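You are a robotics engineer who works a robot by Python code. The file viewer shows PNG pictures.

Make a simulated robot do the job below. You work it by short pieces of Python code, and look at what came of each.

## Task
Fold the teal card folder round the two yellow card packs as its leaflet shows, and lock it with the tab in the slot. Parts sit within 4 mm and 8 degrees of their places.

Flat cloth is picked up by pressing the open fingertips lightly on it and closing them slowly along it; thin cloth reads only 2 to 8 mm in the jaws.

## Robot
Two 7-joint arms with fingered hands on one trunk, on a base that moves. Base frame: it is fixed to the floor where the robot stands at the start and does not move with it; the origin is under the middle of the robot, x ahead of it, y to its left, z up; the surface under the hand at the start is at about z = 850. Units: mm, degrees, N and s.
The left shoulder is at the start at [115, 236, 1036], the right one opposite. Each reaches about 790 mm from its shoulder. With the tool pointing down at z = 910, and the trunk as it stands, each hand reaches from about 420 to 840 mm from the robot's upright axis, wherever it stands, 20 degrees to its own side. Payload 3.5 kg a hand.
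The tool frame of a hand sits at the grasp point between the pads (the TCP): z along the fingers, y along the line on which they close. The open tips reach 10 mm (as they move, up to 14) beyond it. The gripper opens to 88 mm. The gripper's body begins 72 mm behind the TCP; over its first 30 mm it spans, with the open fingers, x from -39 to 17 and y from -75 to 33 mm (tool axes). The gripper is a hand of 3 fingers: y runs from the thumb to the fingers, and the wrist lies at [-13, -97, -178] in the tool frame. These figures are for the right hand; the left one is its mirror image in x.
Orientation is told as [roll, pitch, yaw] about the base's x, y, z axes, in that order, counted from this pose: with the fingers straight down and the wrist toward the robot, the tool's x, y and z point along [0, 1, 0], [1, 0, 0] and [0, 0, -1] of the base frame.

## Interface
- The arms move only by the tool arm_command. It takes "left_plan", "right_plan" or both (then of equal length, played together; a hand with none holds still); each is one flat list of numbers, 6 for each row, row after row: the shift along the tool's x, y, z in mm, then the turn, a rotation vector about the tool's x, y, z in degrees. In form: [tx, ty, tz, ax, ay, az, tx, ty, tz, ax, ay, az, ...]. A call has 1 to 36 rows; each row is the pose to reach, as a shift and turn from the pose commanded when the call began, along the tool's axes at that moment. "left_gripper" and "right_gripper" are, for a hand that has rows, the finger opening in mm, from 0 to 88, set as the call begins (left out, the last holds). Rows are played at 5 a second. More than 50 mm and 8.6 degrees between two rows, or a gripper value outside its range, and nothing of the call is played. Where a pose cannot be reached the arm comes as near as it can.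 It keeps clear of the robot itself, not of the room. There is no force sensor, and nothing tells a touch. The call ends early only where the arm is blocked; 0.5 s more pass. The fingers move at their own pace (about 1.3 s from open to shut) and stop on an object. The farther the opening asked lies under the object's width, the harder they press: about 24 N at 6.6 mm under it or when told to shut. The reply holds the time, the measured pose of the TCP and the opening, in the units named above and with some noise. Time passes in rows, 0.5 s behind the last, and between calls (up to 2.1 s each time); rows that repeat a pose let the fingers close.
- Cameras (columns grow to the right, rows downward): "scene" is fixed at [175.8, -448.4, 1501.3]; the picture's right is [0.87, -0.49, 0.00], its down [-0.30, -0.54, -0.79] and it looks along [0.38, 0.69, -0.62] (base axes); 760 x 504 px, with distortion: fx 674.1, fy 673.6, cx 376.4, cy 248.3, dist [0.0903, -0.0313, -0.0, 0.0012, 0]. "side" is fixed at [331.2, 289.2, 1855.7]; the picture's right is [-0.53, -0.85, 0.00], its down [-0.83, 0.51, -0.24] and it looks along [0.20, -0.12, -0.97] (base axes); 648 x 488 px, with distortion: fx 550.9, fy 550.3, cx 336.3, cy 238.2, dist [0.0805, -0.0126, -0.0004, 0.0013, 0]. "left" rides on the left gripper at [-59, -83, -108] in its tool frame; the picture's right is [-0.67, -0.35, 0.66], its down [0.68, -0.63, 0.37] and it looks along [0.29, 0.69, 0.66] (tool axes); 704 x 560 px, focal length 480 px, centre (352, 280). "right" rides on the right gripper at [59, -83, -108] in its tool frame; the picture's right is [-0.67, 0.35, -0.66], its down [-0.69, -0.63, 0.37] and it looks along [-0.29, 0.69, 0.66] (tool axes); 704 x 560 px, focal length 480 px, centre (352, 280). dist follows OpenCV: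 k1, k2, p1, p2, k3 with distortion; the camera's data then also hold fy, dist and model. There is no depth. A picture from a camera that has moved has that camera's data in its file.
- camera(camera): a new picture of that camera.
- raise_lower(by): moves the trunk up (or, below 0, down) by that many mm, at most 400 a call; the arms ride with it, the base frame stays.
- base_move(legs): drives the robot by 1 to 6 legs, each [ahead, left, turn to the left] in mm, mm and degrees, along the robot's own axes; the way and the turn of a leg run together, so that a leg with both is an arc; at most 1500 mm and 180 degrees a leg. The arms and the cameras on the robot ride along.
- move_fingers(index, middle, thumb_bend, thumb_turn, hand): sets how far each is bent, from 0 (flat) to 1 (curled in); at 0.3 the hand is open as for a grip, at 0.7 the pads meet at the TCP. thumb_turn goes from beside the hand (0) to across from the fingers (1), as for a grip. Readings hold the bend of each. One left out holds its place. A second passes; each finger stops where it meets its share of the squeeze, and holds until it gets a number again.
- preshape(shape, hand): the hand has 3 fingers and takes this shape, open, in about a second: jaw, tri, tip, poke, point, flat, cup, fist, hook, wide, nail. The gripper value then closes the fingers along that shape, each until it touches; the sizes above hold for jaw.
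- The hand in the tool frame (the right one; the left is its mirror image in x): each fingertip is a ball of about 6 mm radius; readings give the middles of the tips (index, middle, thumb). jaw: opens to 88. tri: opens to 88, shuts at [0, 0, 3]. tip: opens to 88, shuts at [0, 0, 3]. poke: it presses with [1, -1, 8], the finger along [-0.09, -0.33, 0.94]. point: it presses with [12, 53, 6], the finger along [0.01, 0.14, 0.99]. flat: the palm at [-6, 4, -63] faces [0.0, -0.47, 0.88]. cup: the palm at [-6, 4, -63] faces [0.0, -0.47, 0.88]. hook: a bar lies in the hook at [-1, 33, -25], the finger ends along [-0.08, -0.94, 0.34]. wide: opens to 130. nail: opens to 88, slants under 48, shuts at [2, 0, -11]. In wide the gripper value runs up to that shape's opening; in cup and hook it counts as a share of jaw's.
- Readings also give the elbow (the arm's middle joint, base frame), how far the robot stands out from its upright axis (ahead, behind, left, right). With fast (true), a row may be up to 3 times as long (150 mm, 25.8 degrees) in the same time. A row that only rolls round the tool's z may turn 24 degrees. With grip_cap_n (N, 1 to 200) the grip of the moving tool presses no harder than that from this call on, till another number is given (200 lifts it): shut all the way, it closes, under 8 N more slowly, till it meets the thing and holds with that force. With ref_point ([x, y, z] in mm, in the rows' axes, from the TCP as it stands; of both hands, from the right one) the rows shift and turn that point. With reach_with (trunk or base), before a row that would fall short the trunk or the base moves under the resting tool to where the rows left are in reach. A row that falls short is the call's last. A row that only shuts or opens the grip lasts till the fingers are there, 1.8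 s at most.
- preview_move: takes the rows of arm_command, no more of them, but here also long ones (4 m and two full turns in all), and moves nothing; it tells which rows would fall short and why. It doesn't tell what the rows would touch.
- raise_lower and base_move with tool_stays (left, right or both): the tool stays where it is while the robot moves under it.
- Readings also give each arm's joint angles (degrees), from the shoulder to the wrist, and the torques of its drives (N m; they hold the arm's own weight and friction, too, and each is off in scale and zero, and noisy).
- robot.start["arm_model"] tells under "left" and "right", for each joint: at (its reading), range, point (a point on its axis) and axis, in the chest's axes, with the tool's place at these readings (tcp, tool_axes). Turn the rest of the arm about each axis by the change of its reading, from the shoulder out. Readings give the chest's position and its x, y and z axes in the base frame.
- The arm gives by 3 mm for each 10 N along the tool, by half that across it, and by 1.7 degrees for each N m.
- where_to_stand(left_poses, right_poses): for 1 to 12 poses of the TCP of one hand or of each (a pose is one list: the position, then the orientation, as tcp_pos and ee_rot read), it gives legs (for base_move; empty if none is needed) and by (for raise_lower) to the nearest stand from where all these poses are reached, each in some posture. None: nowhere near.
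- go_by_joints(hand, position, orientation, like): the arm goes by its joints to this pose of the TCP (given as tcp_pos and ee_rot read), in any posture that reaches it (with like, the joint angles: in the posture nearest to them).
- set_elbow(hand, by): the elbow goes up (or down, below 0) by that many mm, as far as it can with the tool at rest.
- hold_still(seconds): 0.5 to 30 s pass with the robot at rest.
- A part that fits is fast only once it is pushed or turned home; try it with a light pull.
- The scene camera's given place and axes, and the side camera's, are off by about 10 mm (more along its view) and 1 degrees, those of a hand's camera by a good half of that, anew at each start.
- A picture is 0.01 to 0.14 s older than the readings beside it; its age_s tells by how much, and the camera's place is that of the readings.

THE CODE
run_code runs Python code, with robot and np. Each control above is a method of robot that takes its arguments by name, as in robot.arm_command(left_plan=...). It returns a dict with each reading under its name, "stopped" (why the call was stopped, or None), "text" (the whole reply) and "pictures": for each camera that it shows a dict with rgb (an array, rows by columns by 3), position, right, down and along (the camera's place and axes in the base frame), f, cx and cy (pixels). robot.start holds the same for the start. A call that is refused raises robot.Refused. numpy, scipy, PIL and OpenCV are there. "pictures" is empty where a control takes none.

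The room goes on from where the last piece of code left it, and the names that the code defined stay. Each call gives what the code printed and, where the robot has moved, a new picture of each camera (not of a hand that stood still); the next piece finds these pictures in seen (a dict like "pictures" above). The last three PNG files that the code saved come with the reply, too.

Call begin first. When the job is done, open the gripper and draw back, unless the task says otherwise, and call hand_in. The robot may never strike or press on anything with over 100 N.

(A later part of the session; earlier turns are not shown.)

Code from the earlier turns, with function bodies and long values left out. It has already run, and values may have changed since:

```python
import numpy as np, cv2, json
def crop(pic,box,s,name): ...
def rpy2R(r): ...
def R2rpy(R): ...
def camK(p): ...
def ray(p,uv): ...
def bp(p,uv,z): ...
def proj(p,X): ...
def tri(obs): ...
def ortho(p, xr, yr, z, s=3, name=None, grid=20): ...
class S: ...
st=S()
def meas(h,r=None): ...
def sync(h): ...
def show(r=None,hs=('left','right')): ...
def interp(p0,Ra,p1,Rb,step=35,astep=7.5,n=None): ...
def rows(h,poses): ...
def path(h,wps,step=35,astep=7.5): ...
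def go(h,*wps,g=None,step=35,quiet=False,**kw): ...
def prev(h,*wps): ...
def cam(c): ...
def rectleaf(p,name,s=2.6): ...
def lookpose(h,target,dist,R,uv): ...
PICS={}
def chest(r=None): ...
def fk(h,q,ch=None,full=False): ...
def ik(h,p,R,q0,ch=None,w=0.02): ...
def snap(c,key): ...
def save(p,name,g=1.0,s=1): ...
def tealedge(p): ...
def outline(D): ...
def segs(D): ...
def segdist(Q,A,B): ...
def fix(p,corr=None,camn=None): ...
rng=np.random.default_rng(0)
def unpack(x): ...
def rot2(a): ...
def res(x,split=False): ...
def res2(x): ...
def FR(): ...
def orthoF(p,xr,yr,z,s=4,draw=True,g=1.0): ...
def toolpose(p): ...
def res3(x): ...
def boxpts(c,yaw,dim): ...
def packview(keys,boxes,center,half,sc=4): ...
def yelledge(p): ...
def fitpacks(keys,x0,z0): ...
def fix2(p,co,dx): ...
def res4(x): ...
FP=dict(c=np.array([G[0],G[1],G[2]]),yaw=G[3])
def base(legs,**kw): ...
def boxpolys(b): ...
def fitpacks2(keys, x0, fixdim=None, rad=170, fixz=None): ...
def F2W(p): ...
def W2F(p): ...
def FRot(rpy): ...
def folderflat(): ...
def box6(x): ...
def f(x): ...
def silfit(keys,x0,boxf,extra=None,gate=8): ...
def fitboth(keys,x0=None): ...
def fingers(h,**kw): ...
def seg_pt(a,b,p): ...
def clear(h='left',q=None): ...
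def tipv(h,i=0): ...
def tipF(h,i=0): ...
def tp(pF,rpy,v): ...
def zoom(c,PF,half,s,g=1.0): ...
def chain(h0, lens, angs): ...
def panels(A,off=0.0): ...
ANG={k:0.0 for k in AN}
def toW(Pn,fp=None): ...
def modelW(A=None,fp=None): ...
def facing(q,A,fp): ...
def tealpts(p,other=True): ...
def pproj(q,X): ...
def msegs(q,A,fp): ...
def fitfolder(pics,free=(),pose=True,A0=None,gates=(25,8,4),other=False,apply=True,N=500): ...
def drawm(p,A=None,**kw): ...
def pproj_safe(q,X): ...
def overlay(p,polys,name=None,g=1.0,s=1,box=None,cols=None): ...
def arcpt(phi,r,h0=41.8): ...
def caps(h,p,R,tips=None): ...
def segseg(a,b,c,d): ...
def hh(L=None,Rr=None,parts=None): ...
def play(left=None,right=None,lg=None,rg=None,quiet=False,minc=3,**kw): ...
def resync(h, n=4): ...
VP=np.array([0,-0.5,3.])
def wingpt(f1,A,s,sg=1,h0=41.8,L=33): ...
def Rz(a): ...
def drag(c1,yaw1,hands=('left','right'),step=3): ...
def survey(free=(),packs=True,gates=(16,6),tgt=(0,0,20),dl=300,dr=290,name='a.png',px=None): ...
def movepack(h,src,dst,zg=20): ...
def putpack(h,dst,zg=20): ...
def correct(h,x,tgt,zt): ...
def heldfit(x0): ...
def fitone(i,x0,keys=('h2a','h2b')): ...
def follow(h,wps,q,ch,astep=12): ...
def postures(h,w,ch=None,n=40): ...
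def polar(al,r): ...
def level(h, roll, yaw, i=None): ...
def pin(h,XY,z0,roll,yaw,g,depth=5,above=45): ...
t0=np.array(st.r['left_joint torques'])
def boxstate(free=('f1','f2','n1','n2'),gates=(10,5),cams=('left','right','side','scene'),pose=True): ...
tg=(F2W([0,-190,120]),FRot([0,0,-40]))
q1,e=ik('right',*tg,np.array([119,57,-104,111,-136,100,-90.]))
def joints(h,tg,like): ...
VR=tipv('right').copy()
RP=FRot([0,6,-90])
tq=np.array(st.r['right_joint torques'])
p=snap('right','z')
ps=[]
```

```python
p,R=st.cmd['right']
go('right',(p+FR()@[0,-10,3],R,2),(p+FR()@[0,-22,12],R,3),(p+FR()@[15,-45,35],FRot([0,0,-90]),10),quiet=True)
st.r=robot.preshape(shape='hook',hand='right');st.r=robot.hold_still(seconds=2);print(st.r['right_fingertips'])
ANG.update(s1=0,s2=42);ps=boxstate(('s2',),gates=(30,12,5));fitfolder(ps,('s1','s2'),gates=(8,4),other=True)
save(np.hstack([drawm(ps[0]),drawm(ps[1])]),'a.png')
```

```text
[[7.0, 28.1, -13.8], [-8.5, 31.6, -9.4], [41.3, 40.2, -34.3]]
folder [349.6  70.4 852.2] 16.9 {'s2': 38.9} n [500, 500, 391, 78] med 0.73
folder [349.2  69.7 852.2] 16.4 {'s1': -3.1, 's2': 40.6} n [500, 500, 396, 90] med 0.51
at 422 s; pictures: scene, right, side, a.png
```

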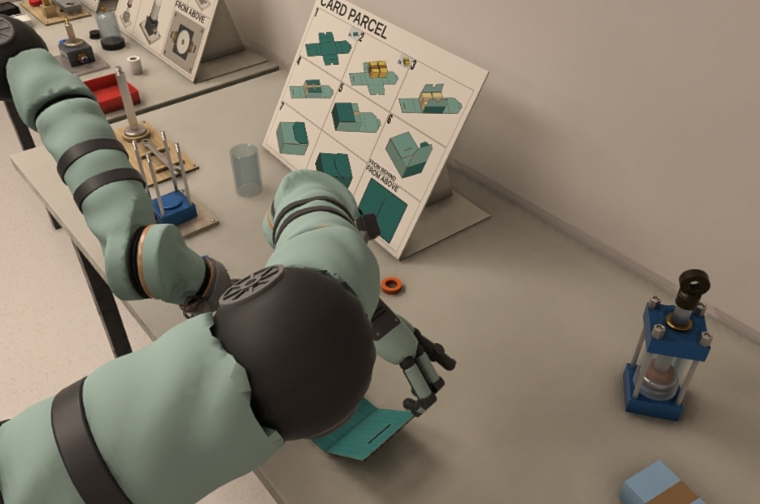

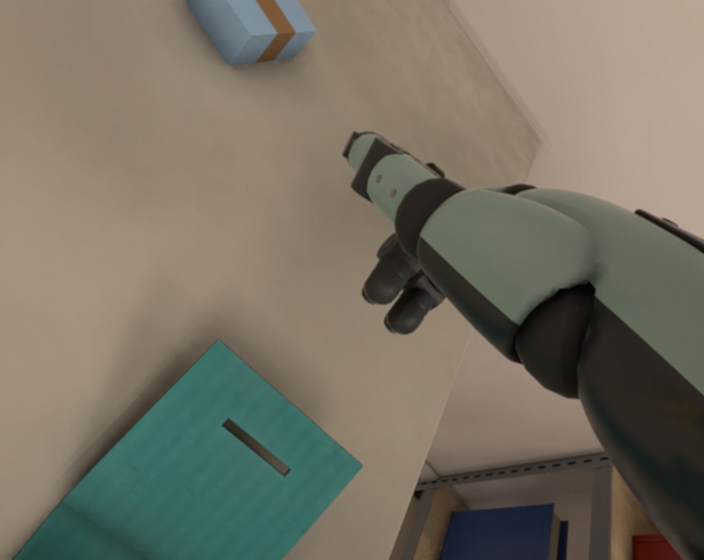

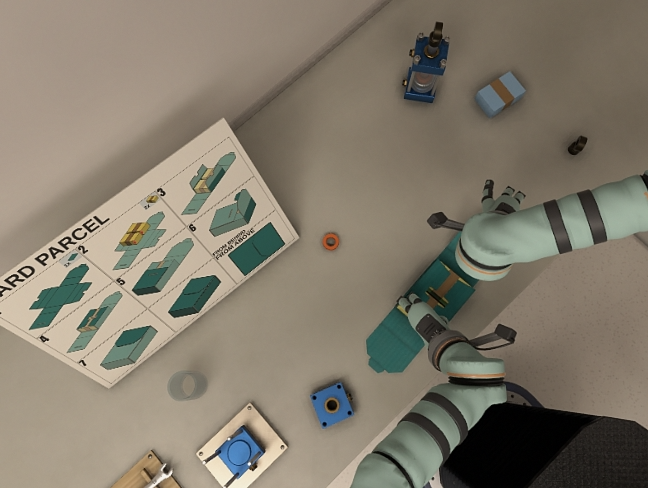

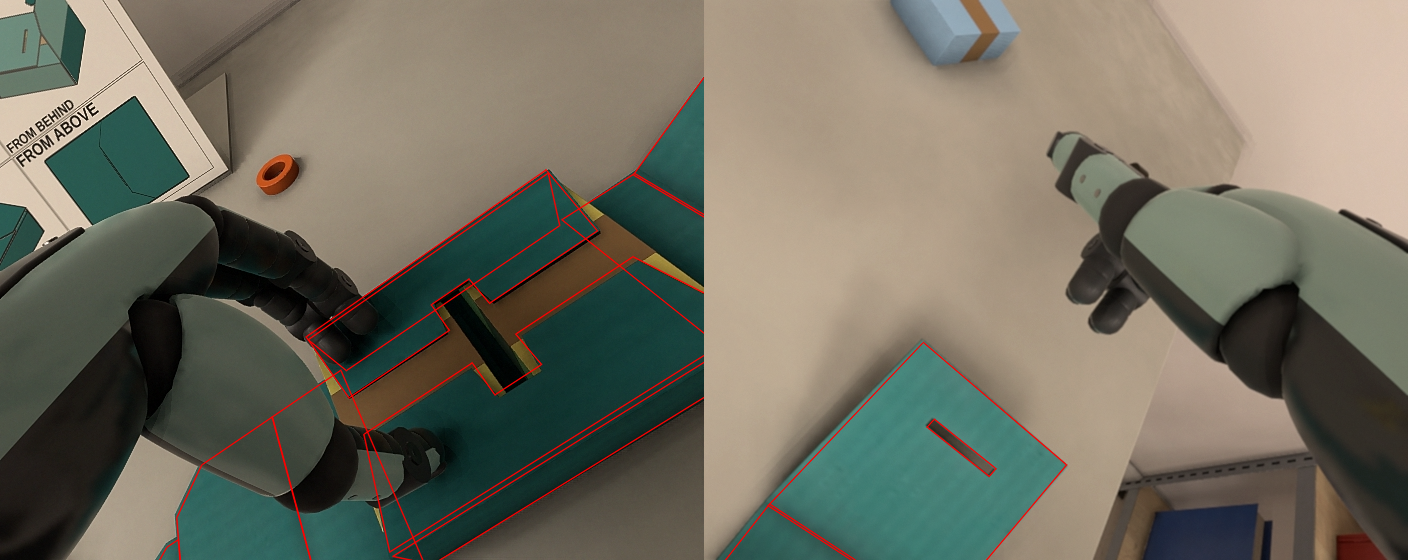

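```python
ANG.update(s1=0,s2=39);VH=tipv('right').copy();RP=FRot([0,0,-90])
def ballpt(f1,f2,s,h0=57.4,L=35.1,off=7):
    A=np.radians(f1+f2);f=np.radians(f1)
    return np.array([h0+L*np.cos(f)+s*np.cos(A)+off*np.sin(A),-1+L*np.sin(f)+s*np.sin(A)-off*np.cos(A)])
Xh=31
u,z=ballpt(0,39,61);print(u,z)
wp=[tp([Xh,-178,70],RP,VH)+(15,),tp([Xh,-175,z-4],RP,VH)+(10,),tp([Xh,-u-2,z-3],RP,VH)+(6,)]
sw=[]
for f1 in(0,6,12,18,24,32,40,48,56,64,72):
    u,z=ballpt(f1,39+15*min(1,f1/22),61+8*f1/72);sw.append(tp([Xh,-u,z],RP,VH)+(4,))
print([hh(None,w[:2]) for w in sw[-4:]],u,z)
go('right',*wp,quiet=True);go('right',*sw[:8],quiet=True);print(tipF('right'),st.r['right_joint angles'])
ANG.update(s1=48,s2=54);ps=boxstate(('s1','s2'),gates=(30,12,5),pose=False);save(np.hstack([drawm(ps[0]),drawm(ps[1])]),'a.png')
```

```text
144.31114638622407 31.948522123841283
[(31, 'wrist', 'wrist'), (25, 'wrist', 'wrist'), (20, 'wrist', 'wrist'), (15, 'wrist', 'wrist')] 33.35243305500465 92.31875309987858
[ 32.  -72.5  90.8] [112.5, 28.1, -104.3, 78.1, -127.9, 122.1, -70.4]
folder [349.2  69.7 852.2] 16.4 {'s1': 27.8, 's2': 77.1} n [500, 500, 210, 162] med 0.71
at 432 s; pictures: scene, right, side, a.png
```

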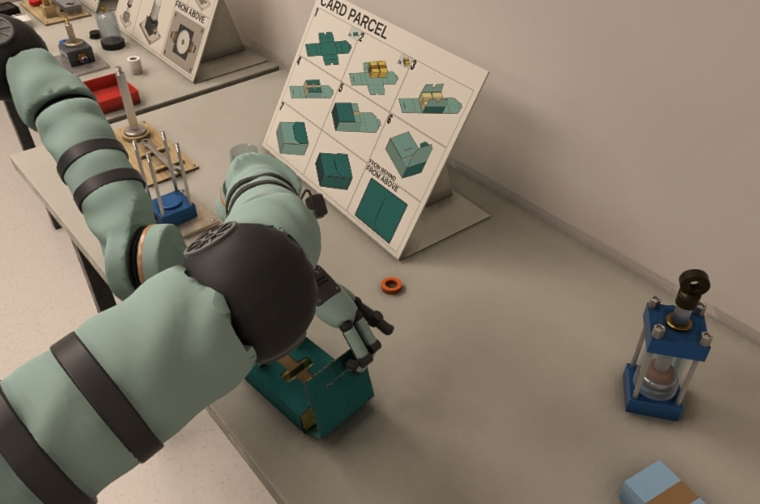

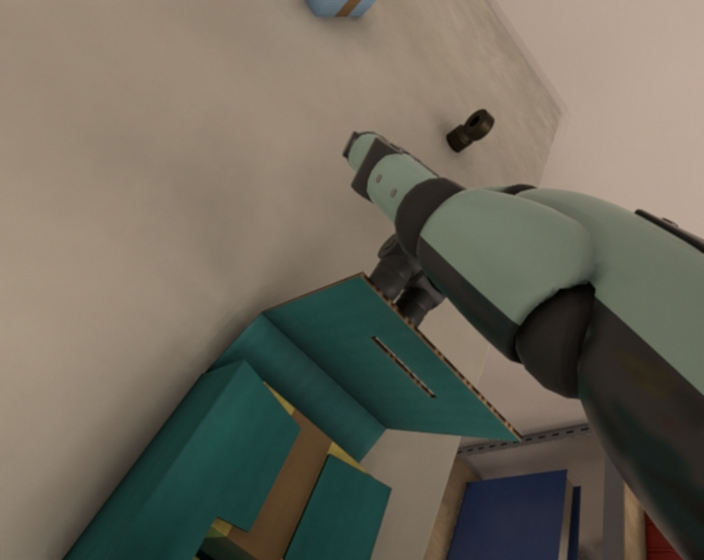

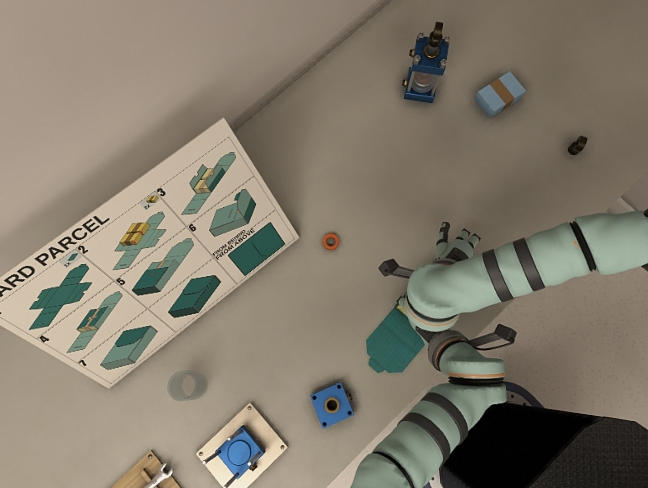

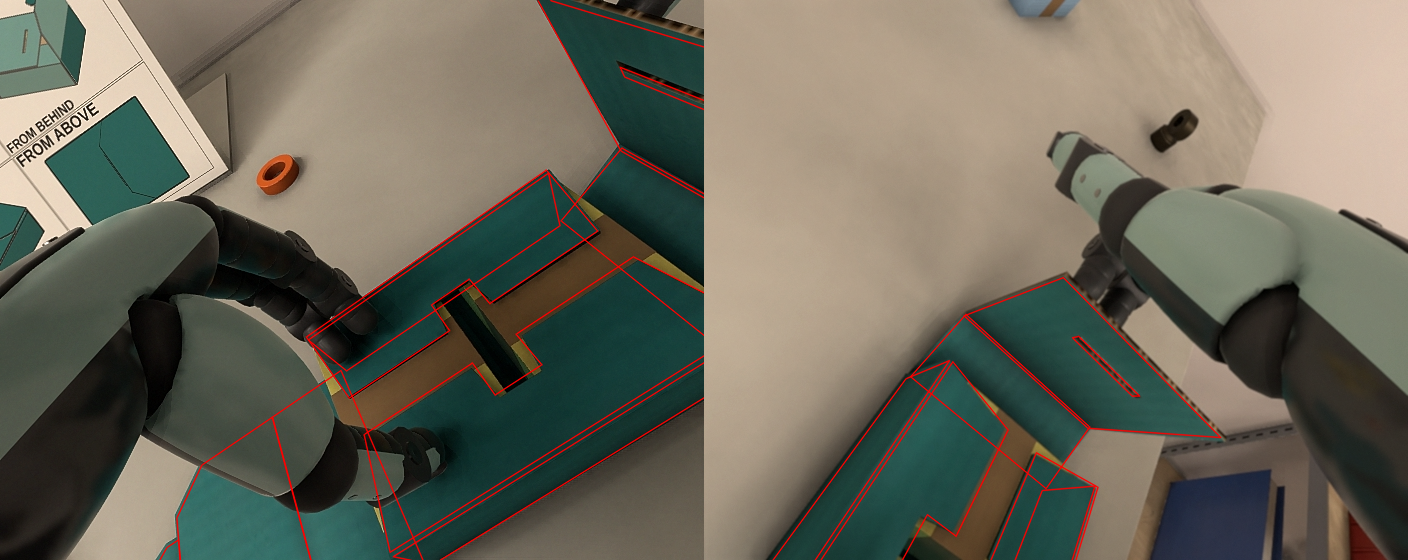

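```python
go('right',tp([Xh,-100,85],RP,VH)+(6,),tp([Xh,-150,70],RP,VH)+(8,),tp([Xh,-170,70],RP,VH)+(8,),tp([10,-175,120],RP,VH)+(15,),quiet=True)
st.r=robot.preshape(shape='jaw',hand='right');st.r=robot.hold_still(seconds=1.5)
go('right',(F2W([0,-150,105]),FRot([0,22,-90])),g=50,quiet=True)
ANG.update(s1=3,s2=50);ps=boxstate(('s1','s2'),gates=(30,12,5),pose=False);save(np.hstack([drawm(ps[0]),drawm(ps[1])]),'a.png');print(st.r['right_fingertips'],st.r['right_joint angles'])
```

```text
folder [349.2  69.7 852.2] 16.4 {'s1': 12.2, 's2': 37.6} n [500, 500, 500, 329] med 0.7
[[5.3, 30.7, 3.1], [-8.5, 31.1, 4.6], [-0.7, -36.0, 2.8]] [105.5, 61.3, -92.5, 98.3, -119.8, 107.2, -73.3]
at 440 s; pictures: scene, right, side, a.png
```

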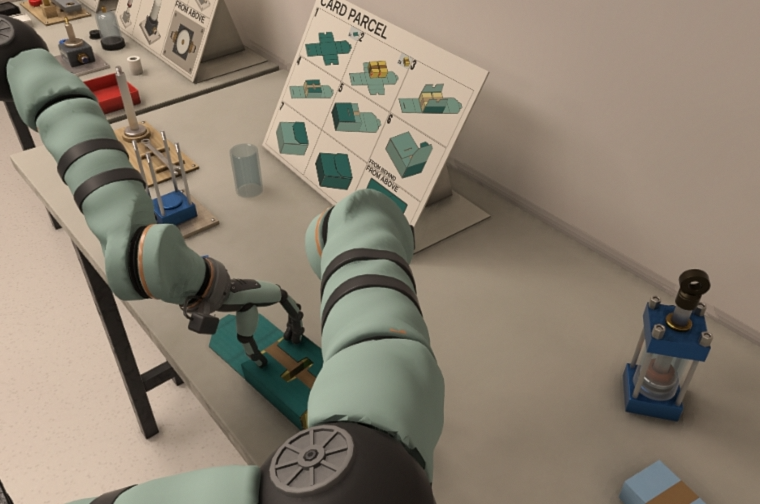

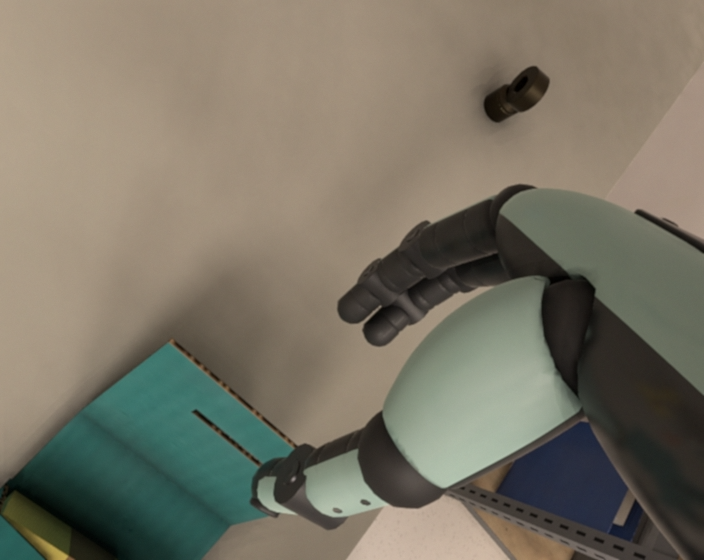

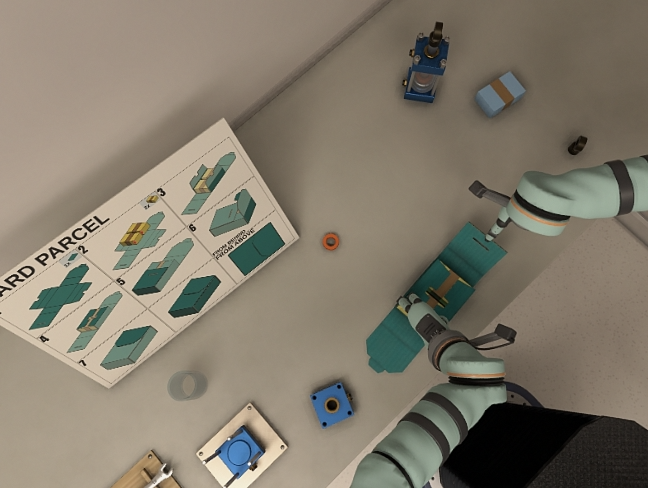

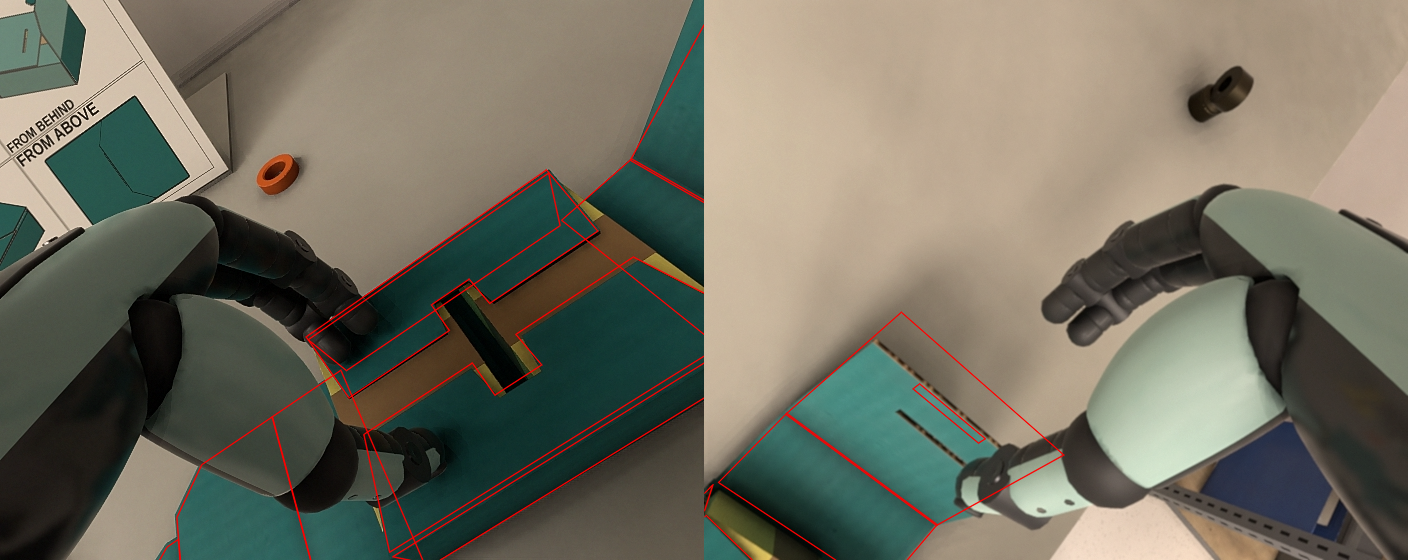

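```python
def score(pics,A,E=None):
    t=0
    for p,e in zip(pics,E):
        q=fix(p);d=abs(segdist(e,*msegs(q,A,FP)));t+=np.exp(-(d/3.0)**2).sum()
    return t
def scan(pics,grid,other=True):
    import itertools
    E=[tealpts(p,other) for p in pics];E=[e[rng.permutation(len(e))[:700]] for e in E];best=[]
    for v in itertools.product(*grid.values()):
        A=dict(ANG);A.update(zip(grid,v));best.append((score(pics,A,E),v))
    best.sort(reverse=True);print([(round(s_),tuple(float(x) for x in v)) for s_,v in best[:3]]);ANG.update(zip(grid,[float(x) for x in best[0][1]]))
scan(ps,dict(s1=[8,12,16],s2=np.arange(36,62,1.5)));fitfolder(ps,('s1','s2'),gates=(4,3),other=True,pose=False)
a=drawm(ps[1])
def lidpt(f1,A,s): return ballpt(f1,A-f1,s,off=0)
A0=ANG['s1']+ANG['s2'];u,z=lidpt(ANG['s1'],A0+4,95);u2,z2=lidpt(ANG['s1'],A0+4,69)
RP=FRot([0,22,-90]);go('right',tp([3,-u,z],RP,VP)+(10,),tp([3,-u2,z2],RP,VP)+(6,),quiet=True)
play(right=[st.cmd['right']]*5,rg=0,grip_cap_n=10,quiet=True);print(st.r['right_fingertips'],st.r['right_finger_gap'])
save(np.hstack([a,snap('right','z')['rgb']]),'a.png')
```

```text
[(1258, (12.0, 51.0)), (1243, (8.0, 55.5)), (1192, (16.0, 46.5))]
folder [349.2  69.7 852.2] 16.4 {'s1': 10.4, 's2': 52.4} n [500, 500, 416, 293] med 0.58
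[[5.1, 3.1, 4.9], [-8.6, 2.8, 3.1], [-0.5, -6.4, 3.5]] 0.0
at 444 s; pictures: scene, right, side, a.png
```

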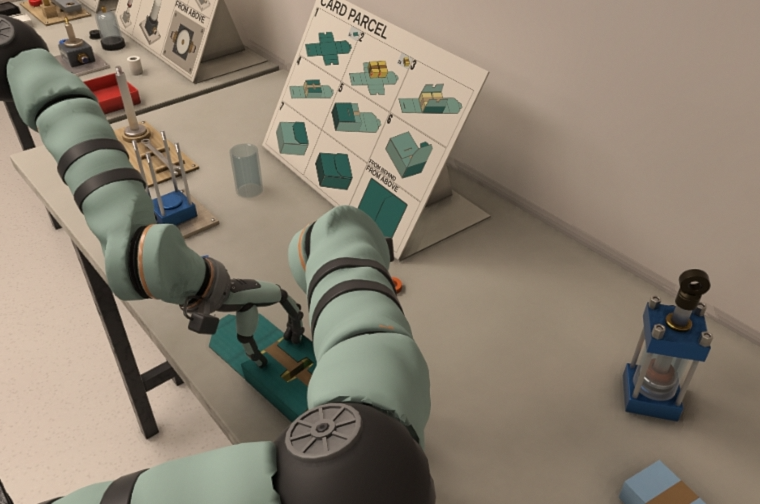

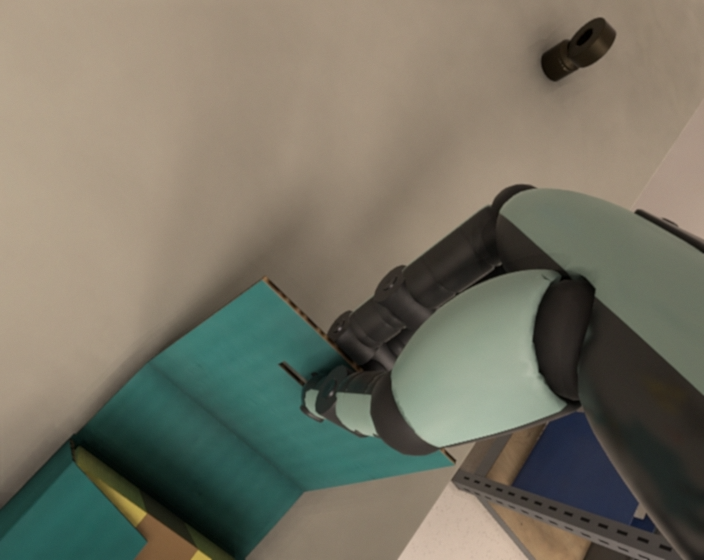

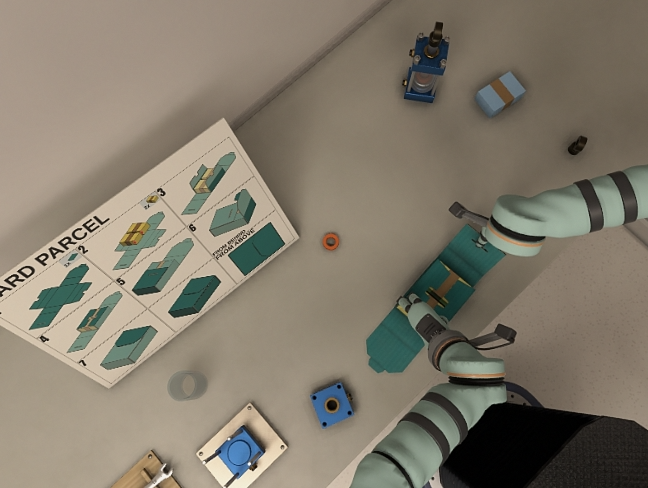

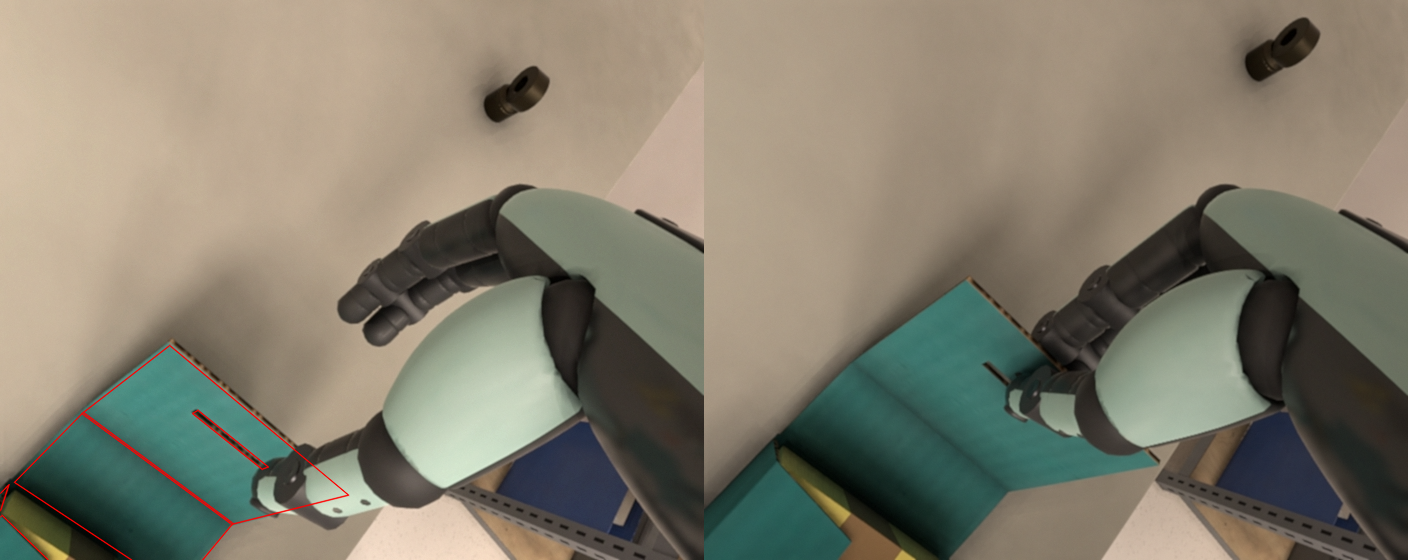

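```python
VP2=np.array([0,-1.5,3.5]);sw=[]
for k in np.linspace(0,1,19)[1:]:
    f1=10.4+(84-10.4)*k;f2=56.4+(35-56.4)*k;A=f1+f2;u,z=lidpt(f1,A,69);sw.append(tp([3,-u,z],FRot([0,22-36*k,-90]),VP2))
print([hh(None,w)[0] for w in sw[-5:]],u,z)
play(right=sw[:9],quiet=True);print(st.r['right_fingertips'],st.r['right_joint torques'],np.array(st.r['left_joint torques'])-t0)
play(right=sw[9:],quiet=True);print(st.r['right_fingertips'],st.r['right_joint torques'],np.array(st.r['left_joint torques'])-t0)
ANG.update(s1=80,s2=40);ps=[snap(c,'z'+c) for c in('left','right')];scan(ps,dict(s1=np.arange(60,95,4),s2=np.arange(20,70,4)));save(np.hstack([drawm(ps[0]),drawm(ps[1])]),'a.png')
```

```text
[20, 13, 7, 1, -4] 27.617085263697383 94.25647832004472
[[5.1, 3.1, 4.9], [-8.6, 2.8, 3.1], [-0.5, -6.4, 3.5]] [12.85, 4.46, 7.25, -1.45, -0.12, 0.18, 0.07] [-7.3 -2.5 -5.1  1.2  1.4  0.4 -0.2]
Traceback (most recent call last):
  File "code85", line 7, in <module>
    play(right=sw[9:],quiet=True);print(st.r['right_fingertips'],st.r['right_joint torques'],np.array(st.r['left_joint torques'])-t0)
    ~~~~^^^^^^^^^^^^^^^^^^^^^^^^^
  File "code49", line 21, in play
    if worst[0]<minc and worst[0]<hh()[0]: raise RuntimeError('hands too close %s'%(worst,))
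                                           ^^^^^^^^^^^^^^^^^^^^^^^^^^^^^^^^^^^^^^^^^^^^^^^^^
RuntimeError: hands too close (-4, 'wrist', 'wrist')
at 446 s; pictures: scene, right, side
```

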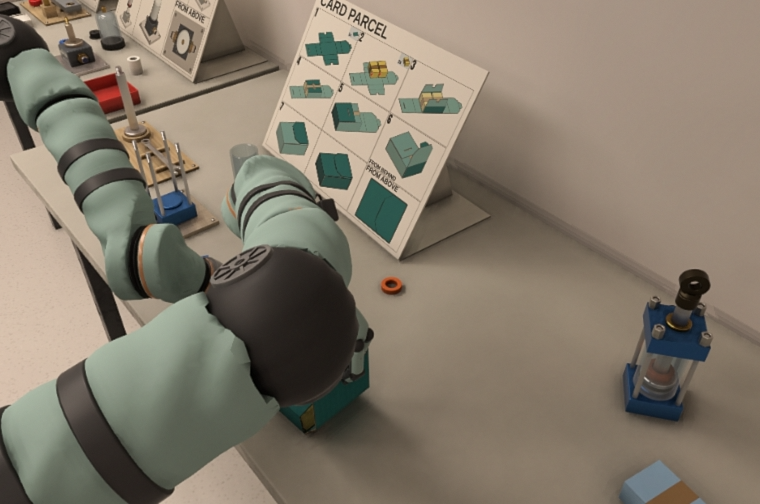

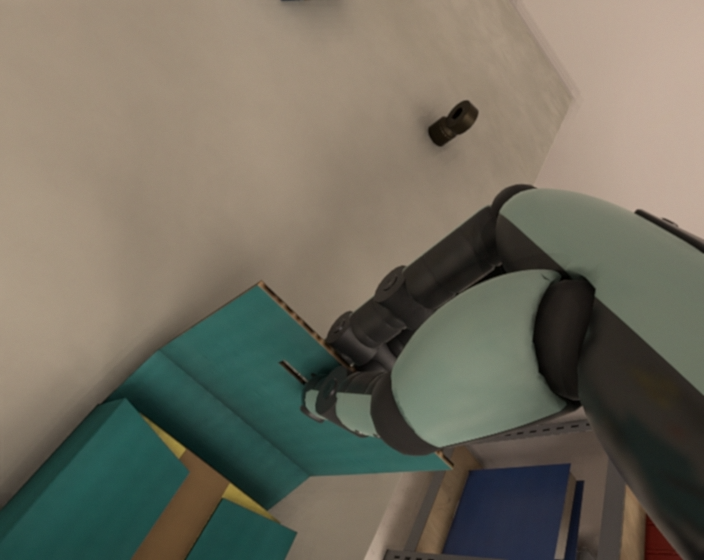

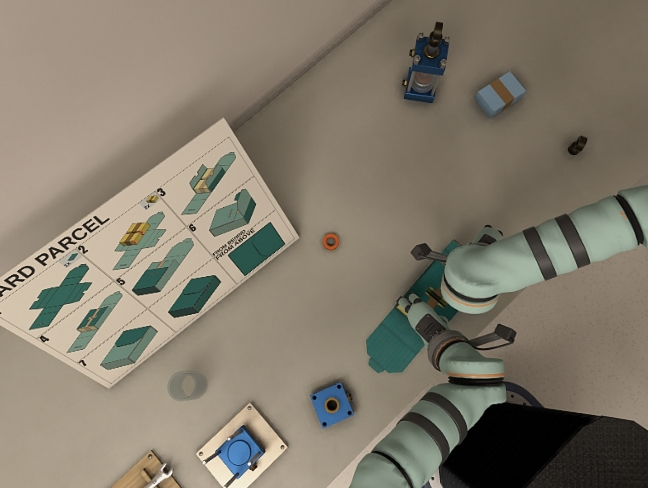

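```python
sw=[]
for k in np.linspace(0,1,10)[1:]:
    f1=47.2+(82-47.2)*k;f2=45.7+(30-45.7)*k;A=f1+f2;u,z=lidpt(f1,A,69);sw.append(tp([3,-u,z],FRot([0,4-9*k,-90]),VP2))
print([hh(None,w)[0] for w in sw[-5:]],u,z)
play(right=sw,quiet=True);print(st.r['right_fingertips'],st.r['right_joint torques'],np.array(st.r['left_joint torques'])-t0)
ps=[snap(c,'z'+c) for c in('left','right')];scan(ps,dict(s1=np.arange(60,95,4),s2=np.arange(15,70,4)));save(np.hstack([drawm(ps[0]),drawm(ps[1])]),'a.png')
```

```text
[34, 29, 25, 20, 16] 36.437120898000366 97.73409517793746
[[5.1, 3.1, 4.9], [-10.2, 4.2, 3.4], [-0.5, -6.4, 3.5]] [13.42, 5.91, 6.98, -2.27, -0.02, 0.19, 0.02] [-6.9 -2.6 -4.9  1.5  1.4  0.6 -0.2]
[(678, (84.0, 27.0)), (663, (68.0, 47.0)), (624, (64.0, 51.0))]
at 449 s; pictures: scene, right, side, a.png
```

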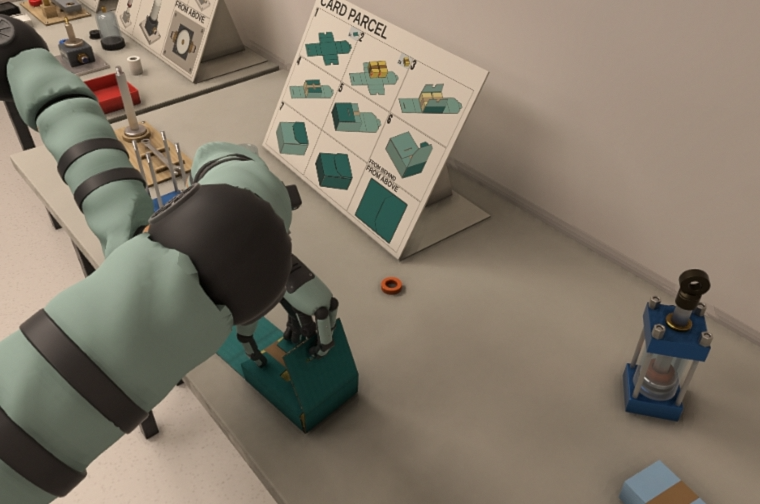

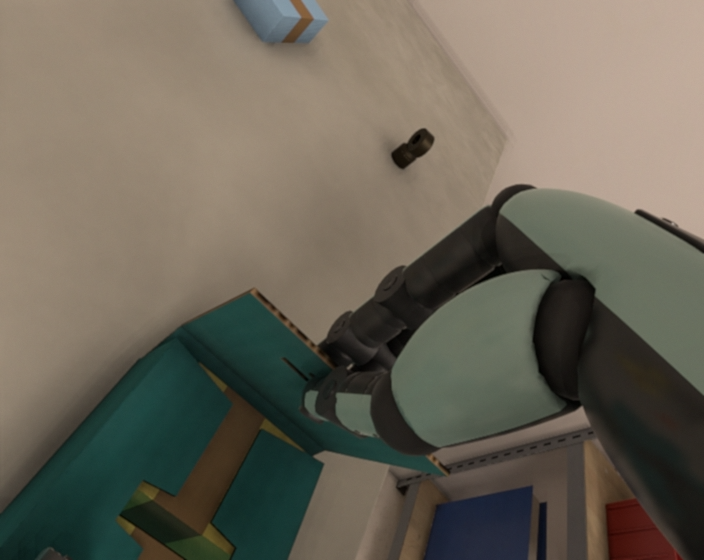

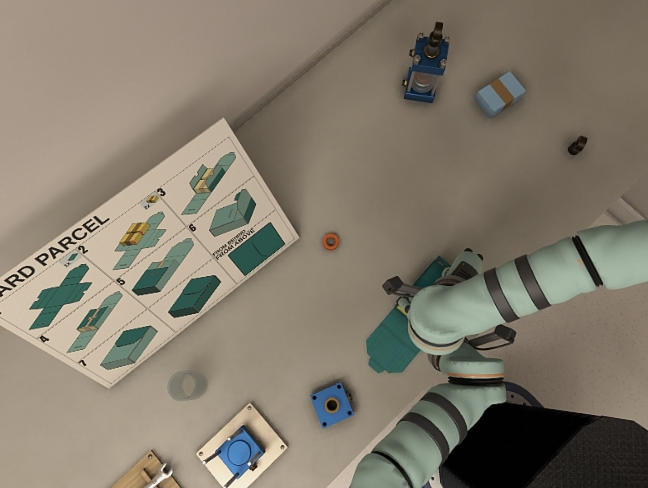

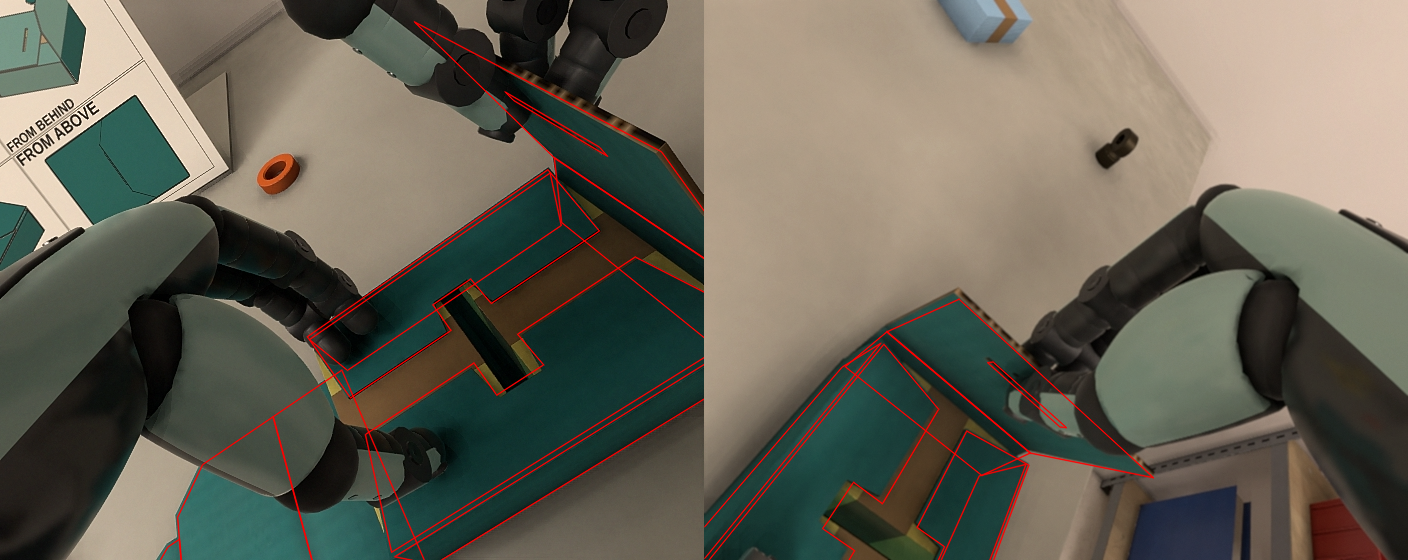

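```python
u,z=lidpt(62,103,69);go('right',tp([3,-u,z],FRot([0,-3,-90]),VP2)+(3,),quiet=True)
play(right=[st.cmd['right']]*4,rg=58,quiet=True)
go('right',(st.cmd['right'][0]+[0,0,35],None,10),(F2W([0,-140,135]),FRot([0,0,-60])),(F2W([0,-140,110]),FRot([10,0,0])),quiet=True);print(st.r['right_joint angles'])
ps=[snap(c,'z'+c) for c in('left','right','side','scene')];scan(ps,dict(s1=np.arange(45,75,3),s2=np.arange(30,60,3)));fitfolder(ps,('s1','s2'),gates=(6,4),other=True);save(np.hstack([drawm(ps[0]),drawm(ps[1])]),'a.png')
for rp in([30,0,0],[28,0,12],[35,0,0]):
    w=[(F2W([0,-95,62]),FRot(rp)),(F2W([0,-25,42]),FRot(rp))];print(rp,follow('right',w,np.array(st.r['right_joint angles']),chest()),hh(None,w[1]));prev('right',*w)
```

```text
[105.0, 77.7, -100.2, 118.8, -129.7, 51.1, -117.1]
[(1248, (54.0, 39.0)), (1149, (45.0, 51.0)), (1143, (51.0, 42.0))]
folder [349.4  69.2 852.2] 16.1 {'s1': 54.1, 's2': 38.8} n [500, 500, 500, 162] med 0.44
[30, 0, 0] [([88, 75, -93, 115, -132, 30, -101], np.float64(0.0)), ([85, 63, -88, 115, -148, 41, -90], np.float64(0.0))] (-6, 'cam', 'cam')
every row is in reach
right fingertips at the last pose, as now bent (base frame): [[388.0, 61.0, 893.0], [391.0, 49.0, 886.0], [321.0, 36.0, 892.0]]
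[28, 0, 12] [([91, 73, -96, 109, -102, 25, -135], np.float64(0.1)), ([86, 63, -90, 110, -126, 32, -114], np.float64(0.1))] (8, 'cam', 'cam')
every row is in reach
right fingertips at the last pose, as now bent (base frame): [[384.0, 67.0, 892.0], [390.0, 56.0, 887.0], [324.0, 29.0, 892.0]]
[35, 0, 0] [([85, 75, -92, 114, -128, 24, -100], np.float64(0.0)), ([80, 64, -85, 114, -147, 36, -88], np.float64(0.0))] (5, 'cam', 'cam')
every row is in reach
right fingertips at the last pose, as now bent (base frame): [[388.0, 61.0, 893.0], [391.0, 49.0, 886.0], [321.0, 36.0, 892.0]]
at 457 s; pictures: scene, right, side, a.png
```

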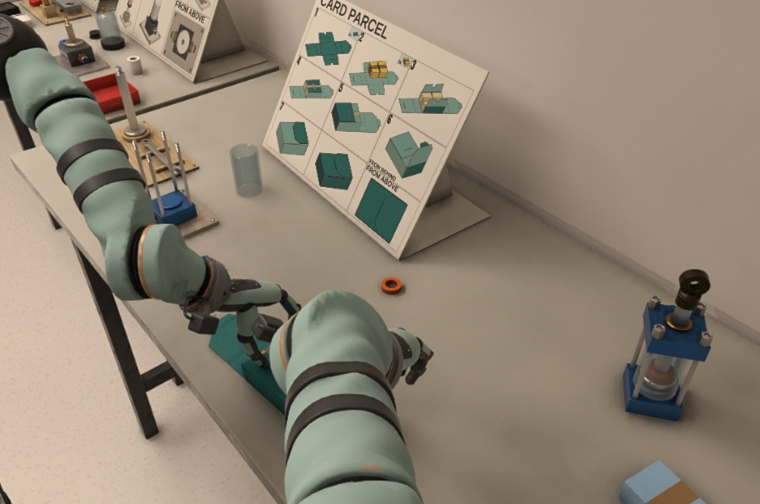

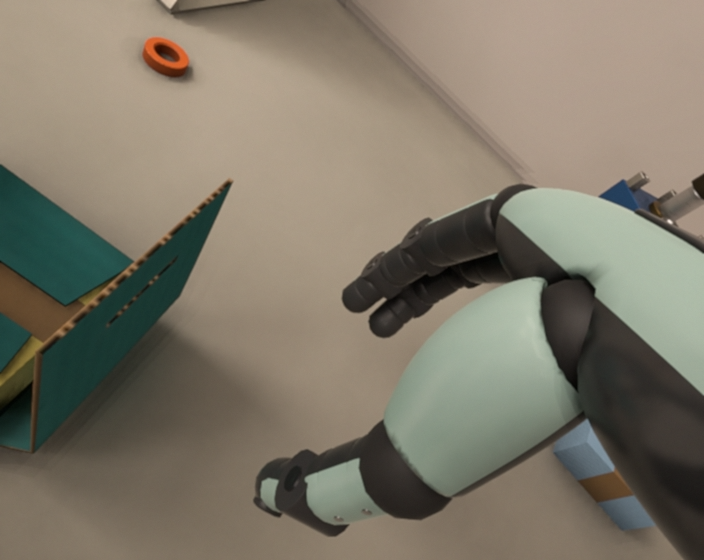

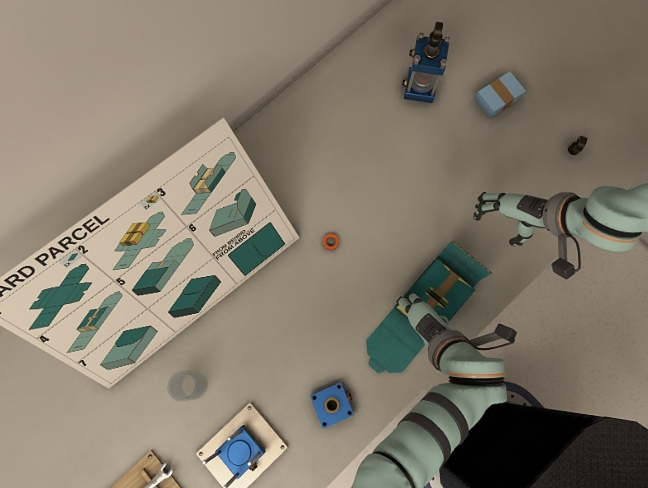

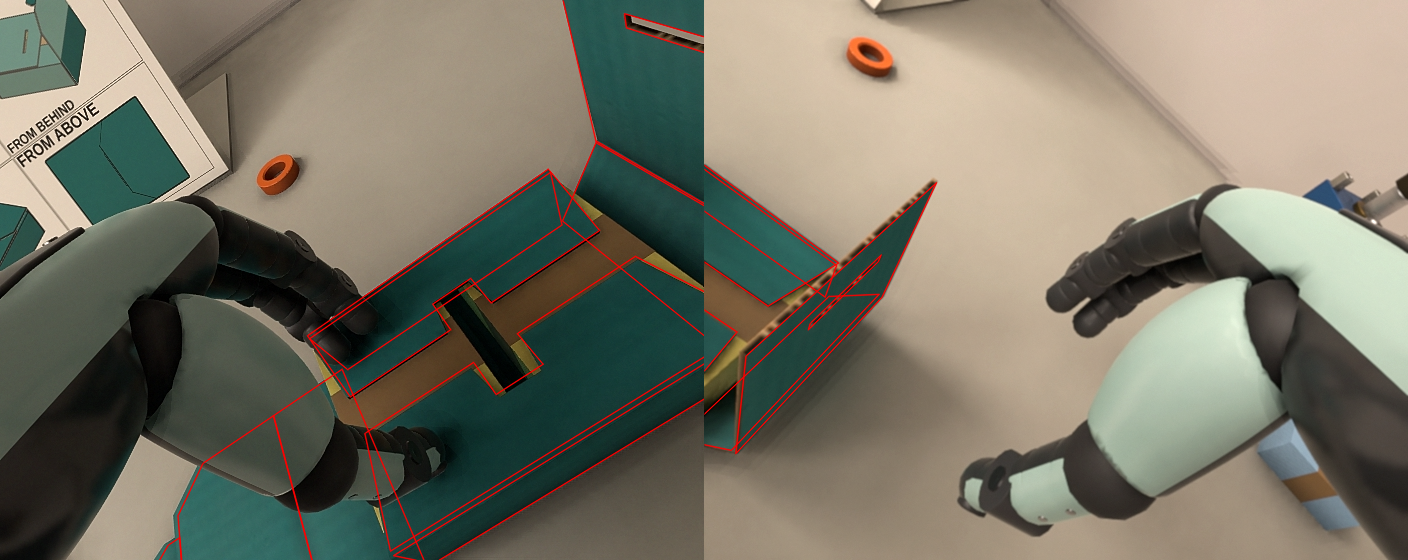

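```python
import inspect
import dis
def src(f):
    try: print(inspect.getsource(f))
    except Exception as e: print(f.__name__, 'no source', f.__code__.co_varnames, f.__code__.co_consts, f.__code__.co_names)
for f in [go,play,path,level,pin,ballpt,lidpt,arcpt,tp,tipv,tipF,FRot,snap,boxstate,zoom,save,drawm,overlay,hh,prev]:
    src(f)
for c in ['scene','side','left','right']:
    snap(c,'a0')
print(list(PICS.keys())[-6:])
print(st.r['text'])
```

```text
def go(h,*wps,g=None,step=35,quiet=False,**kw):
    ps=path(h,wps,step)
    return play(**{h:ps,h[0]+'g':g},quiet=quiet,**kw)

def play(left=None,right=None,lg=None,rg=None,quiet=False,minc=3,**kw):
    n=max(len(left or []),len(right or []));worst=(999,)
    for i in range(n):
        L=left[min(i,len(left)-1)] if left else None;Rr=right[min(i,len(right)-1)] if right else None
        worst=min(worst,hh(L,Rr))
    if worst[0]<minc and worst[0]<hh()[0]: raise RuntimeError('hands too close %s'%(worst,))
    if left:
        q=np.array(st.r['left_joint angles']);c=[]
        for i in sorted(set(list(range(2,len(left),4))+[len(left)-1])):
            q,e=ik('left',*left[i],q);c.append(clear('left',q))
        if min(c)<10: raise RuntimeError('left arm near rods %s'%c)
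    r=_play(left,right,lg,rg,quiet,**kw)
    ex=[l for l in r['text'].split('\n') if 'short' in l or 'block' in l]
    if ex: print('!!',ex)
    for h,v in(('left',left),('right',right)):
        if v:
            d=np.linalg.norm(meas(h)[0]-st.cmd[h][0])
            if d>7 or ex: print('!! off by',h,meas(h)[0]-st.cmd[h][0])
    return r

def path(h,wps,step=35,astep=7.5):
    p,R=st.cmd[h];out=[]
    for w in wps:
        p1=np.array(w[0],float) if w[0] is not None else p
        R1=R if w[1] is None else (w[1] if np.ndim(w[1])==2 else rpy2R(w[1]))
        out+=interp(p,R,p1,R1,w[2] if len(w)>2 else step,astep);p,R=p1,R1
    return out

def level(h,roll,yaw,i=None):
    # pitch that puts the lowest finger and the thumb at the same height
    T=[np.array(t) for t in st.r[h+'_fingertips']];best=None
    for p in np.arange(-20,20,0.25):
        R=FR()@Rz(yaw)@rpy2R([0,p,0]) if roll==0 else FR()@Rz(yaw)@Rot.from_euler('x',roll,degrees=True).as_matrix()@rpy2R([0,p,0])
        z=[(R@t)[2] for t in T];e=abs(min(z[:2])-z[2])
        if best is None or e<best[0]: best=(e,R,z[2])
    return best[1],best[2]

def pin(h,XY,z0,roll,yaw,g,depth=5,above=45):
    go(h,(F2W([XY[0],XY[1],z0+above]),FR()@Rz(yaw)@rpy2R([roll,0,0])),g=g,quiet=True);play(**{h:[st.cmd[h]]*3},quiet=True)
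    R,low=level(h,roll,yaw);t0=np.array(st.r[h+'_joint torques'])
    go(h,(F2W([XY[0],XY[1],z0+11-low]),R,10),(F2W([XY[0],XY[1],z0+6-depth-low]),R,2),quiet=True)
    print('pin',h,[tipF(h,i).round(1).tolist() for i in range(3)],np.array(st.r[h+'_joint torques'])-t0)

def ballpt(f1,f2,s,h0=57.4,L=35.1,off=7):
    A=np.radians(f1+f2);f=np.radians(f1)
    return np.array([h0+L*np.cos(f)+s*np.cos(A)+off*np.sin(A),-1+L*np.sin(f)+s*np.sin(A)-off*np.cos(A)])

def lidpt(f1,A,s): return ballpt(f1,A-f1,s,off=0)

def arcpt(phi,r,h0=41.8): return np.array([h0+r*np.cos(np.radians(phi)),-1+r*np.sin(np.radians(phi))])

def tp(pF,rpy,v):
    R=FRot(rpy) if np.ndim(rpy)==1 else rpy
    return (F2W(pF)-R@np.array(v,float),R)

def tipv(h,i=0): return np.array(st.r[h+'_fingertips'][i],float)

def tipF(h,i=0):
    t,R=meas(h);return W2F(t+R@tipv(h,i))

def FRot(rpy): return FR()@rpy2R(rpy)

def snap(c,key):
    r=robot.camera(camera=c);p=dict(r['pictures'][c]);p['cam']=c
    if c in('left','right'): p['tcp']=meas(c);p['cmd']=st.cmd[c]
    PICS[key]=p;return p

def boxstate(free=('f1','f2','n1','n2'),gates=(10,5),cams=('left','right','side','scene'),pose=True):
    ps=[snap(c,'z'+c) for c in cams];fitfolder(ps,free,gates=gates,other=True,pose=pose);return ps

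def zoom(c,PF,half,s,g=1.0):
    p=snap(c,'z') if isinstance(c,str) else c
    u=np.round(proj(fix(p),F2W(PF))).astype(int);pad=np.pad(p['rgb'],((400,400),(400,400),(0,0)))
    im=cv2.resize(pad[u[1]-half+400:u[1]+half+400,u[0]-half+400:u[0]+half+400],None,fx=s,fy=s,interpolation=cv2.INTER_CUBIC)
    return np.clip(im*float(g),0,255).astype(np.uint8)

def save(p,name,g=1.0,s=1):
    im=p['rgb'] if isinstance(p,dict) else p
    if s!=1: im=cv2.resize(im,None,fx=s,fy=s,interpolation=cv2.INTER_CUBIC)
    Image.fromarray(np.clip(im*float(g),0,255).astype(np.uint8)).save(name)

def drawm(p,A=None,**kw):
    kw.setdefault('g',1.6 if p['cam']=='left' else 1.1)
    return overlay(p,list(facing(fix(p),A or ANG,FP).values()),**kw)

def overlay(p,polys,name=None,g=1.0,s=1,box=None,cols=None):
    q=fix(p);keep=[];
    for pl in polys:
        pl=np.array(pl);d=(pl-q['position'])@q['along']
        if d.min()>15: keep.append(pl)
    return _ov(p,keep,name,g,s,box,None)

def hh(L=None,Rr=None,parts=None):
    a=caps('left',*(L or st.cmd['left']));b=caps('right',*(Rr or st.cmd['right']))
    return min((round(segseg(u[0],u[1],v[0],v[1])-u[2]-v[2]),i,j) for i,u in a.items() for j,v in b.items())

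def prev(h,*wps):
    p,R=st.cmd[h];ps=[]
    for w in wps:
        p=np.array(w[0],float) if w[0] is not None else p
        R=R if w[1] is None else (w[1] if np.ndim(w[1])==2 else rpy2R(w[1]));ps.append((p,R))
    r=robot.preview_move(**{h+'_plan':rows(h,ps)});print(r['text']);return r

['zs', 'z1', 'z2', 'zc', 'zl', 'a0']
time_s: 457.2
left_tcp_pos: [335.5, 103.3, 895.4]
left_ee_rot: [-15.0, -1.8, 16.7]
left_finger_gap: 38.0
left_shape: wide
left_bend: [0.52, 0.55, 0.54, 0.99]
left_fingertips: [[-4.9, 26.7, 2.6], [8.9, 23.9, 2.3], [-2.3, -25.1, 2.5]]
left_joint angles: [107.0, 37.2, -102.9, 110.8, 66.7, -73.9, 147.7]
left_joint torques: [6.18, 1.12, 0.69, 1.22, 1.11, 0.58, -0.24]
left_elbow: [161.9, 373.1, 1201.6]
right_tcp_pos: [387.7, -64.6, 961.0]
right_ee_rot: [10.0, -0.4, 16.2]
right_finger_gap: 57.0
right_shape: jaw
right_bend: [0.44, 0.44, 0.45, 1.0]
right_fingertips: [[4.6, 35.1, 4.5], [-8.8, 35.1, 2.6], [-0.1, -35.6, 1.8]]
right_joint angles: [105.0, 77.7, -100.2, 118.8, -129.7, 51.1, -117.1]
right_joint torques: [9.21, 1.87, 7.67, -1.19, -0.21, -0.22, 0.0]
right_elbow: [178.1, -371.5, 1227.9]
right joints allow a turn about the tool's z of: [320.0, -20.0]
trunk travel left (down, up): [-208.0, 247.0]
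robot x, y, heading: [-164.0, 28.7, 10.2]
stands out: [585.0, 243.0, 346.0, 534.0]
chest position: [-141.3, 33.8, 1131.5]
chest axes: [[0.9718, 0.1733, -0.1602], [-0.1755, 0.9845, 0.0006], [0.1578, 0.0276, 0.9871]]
at 457 s; pictures: none, as the robot has not moved
```

```python
ps={c:snap(c,'a'+c) for c in ['scene','side','left','right']}
a=zoom(ps['scene'],[0,0,20],130,3,1.1); b=zoom(ps['side'],[0,0,20],130,3,1.1)
save(np.hstack([a,b]),'a.png')
save(np.hstack([np.clip(ps['left']['rgb']*1.5,0,255).astype(np.uint8),ps['right']['rgb']]),'b.png')
save(ps['scene'],'c.png',1.1,1.5)
```

```text
at 457 s; pictures: a.png, b.png, c.png
```

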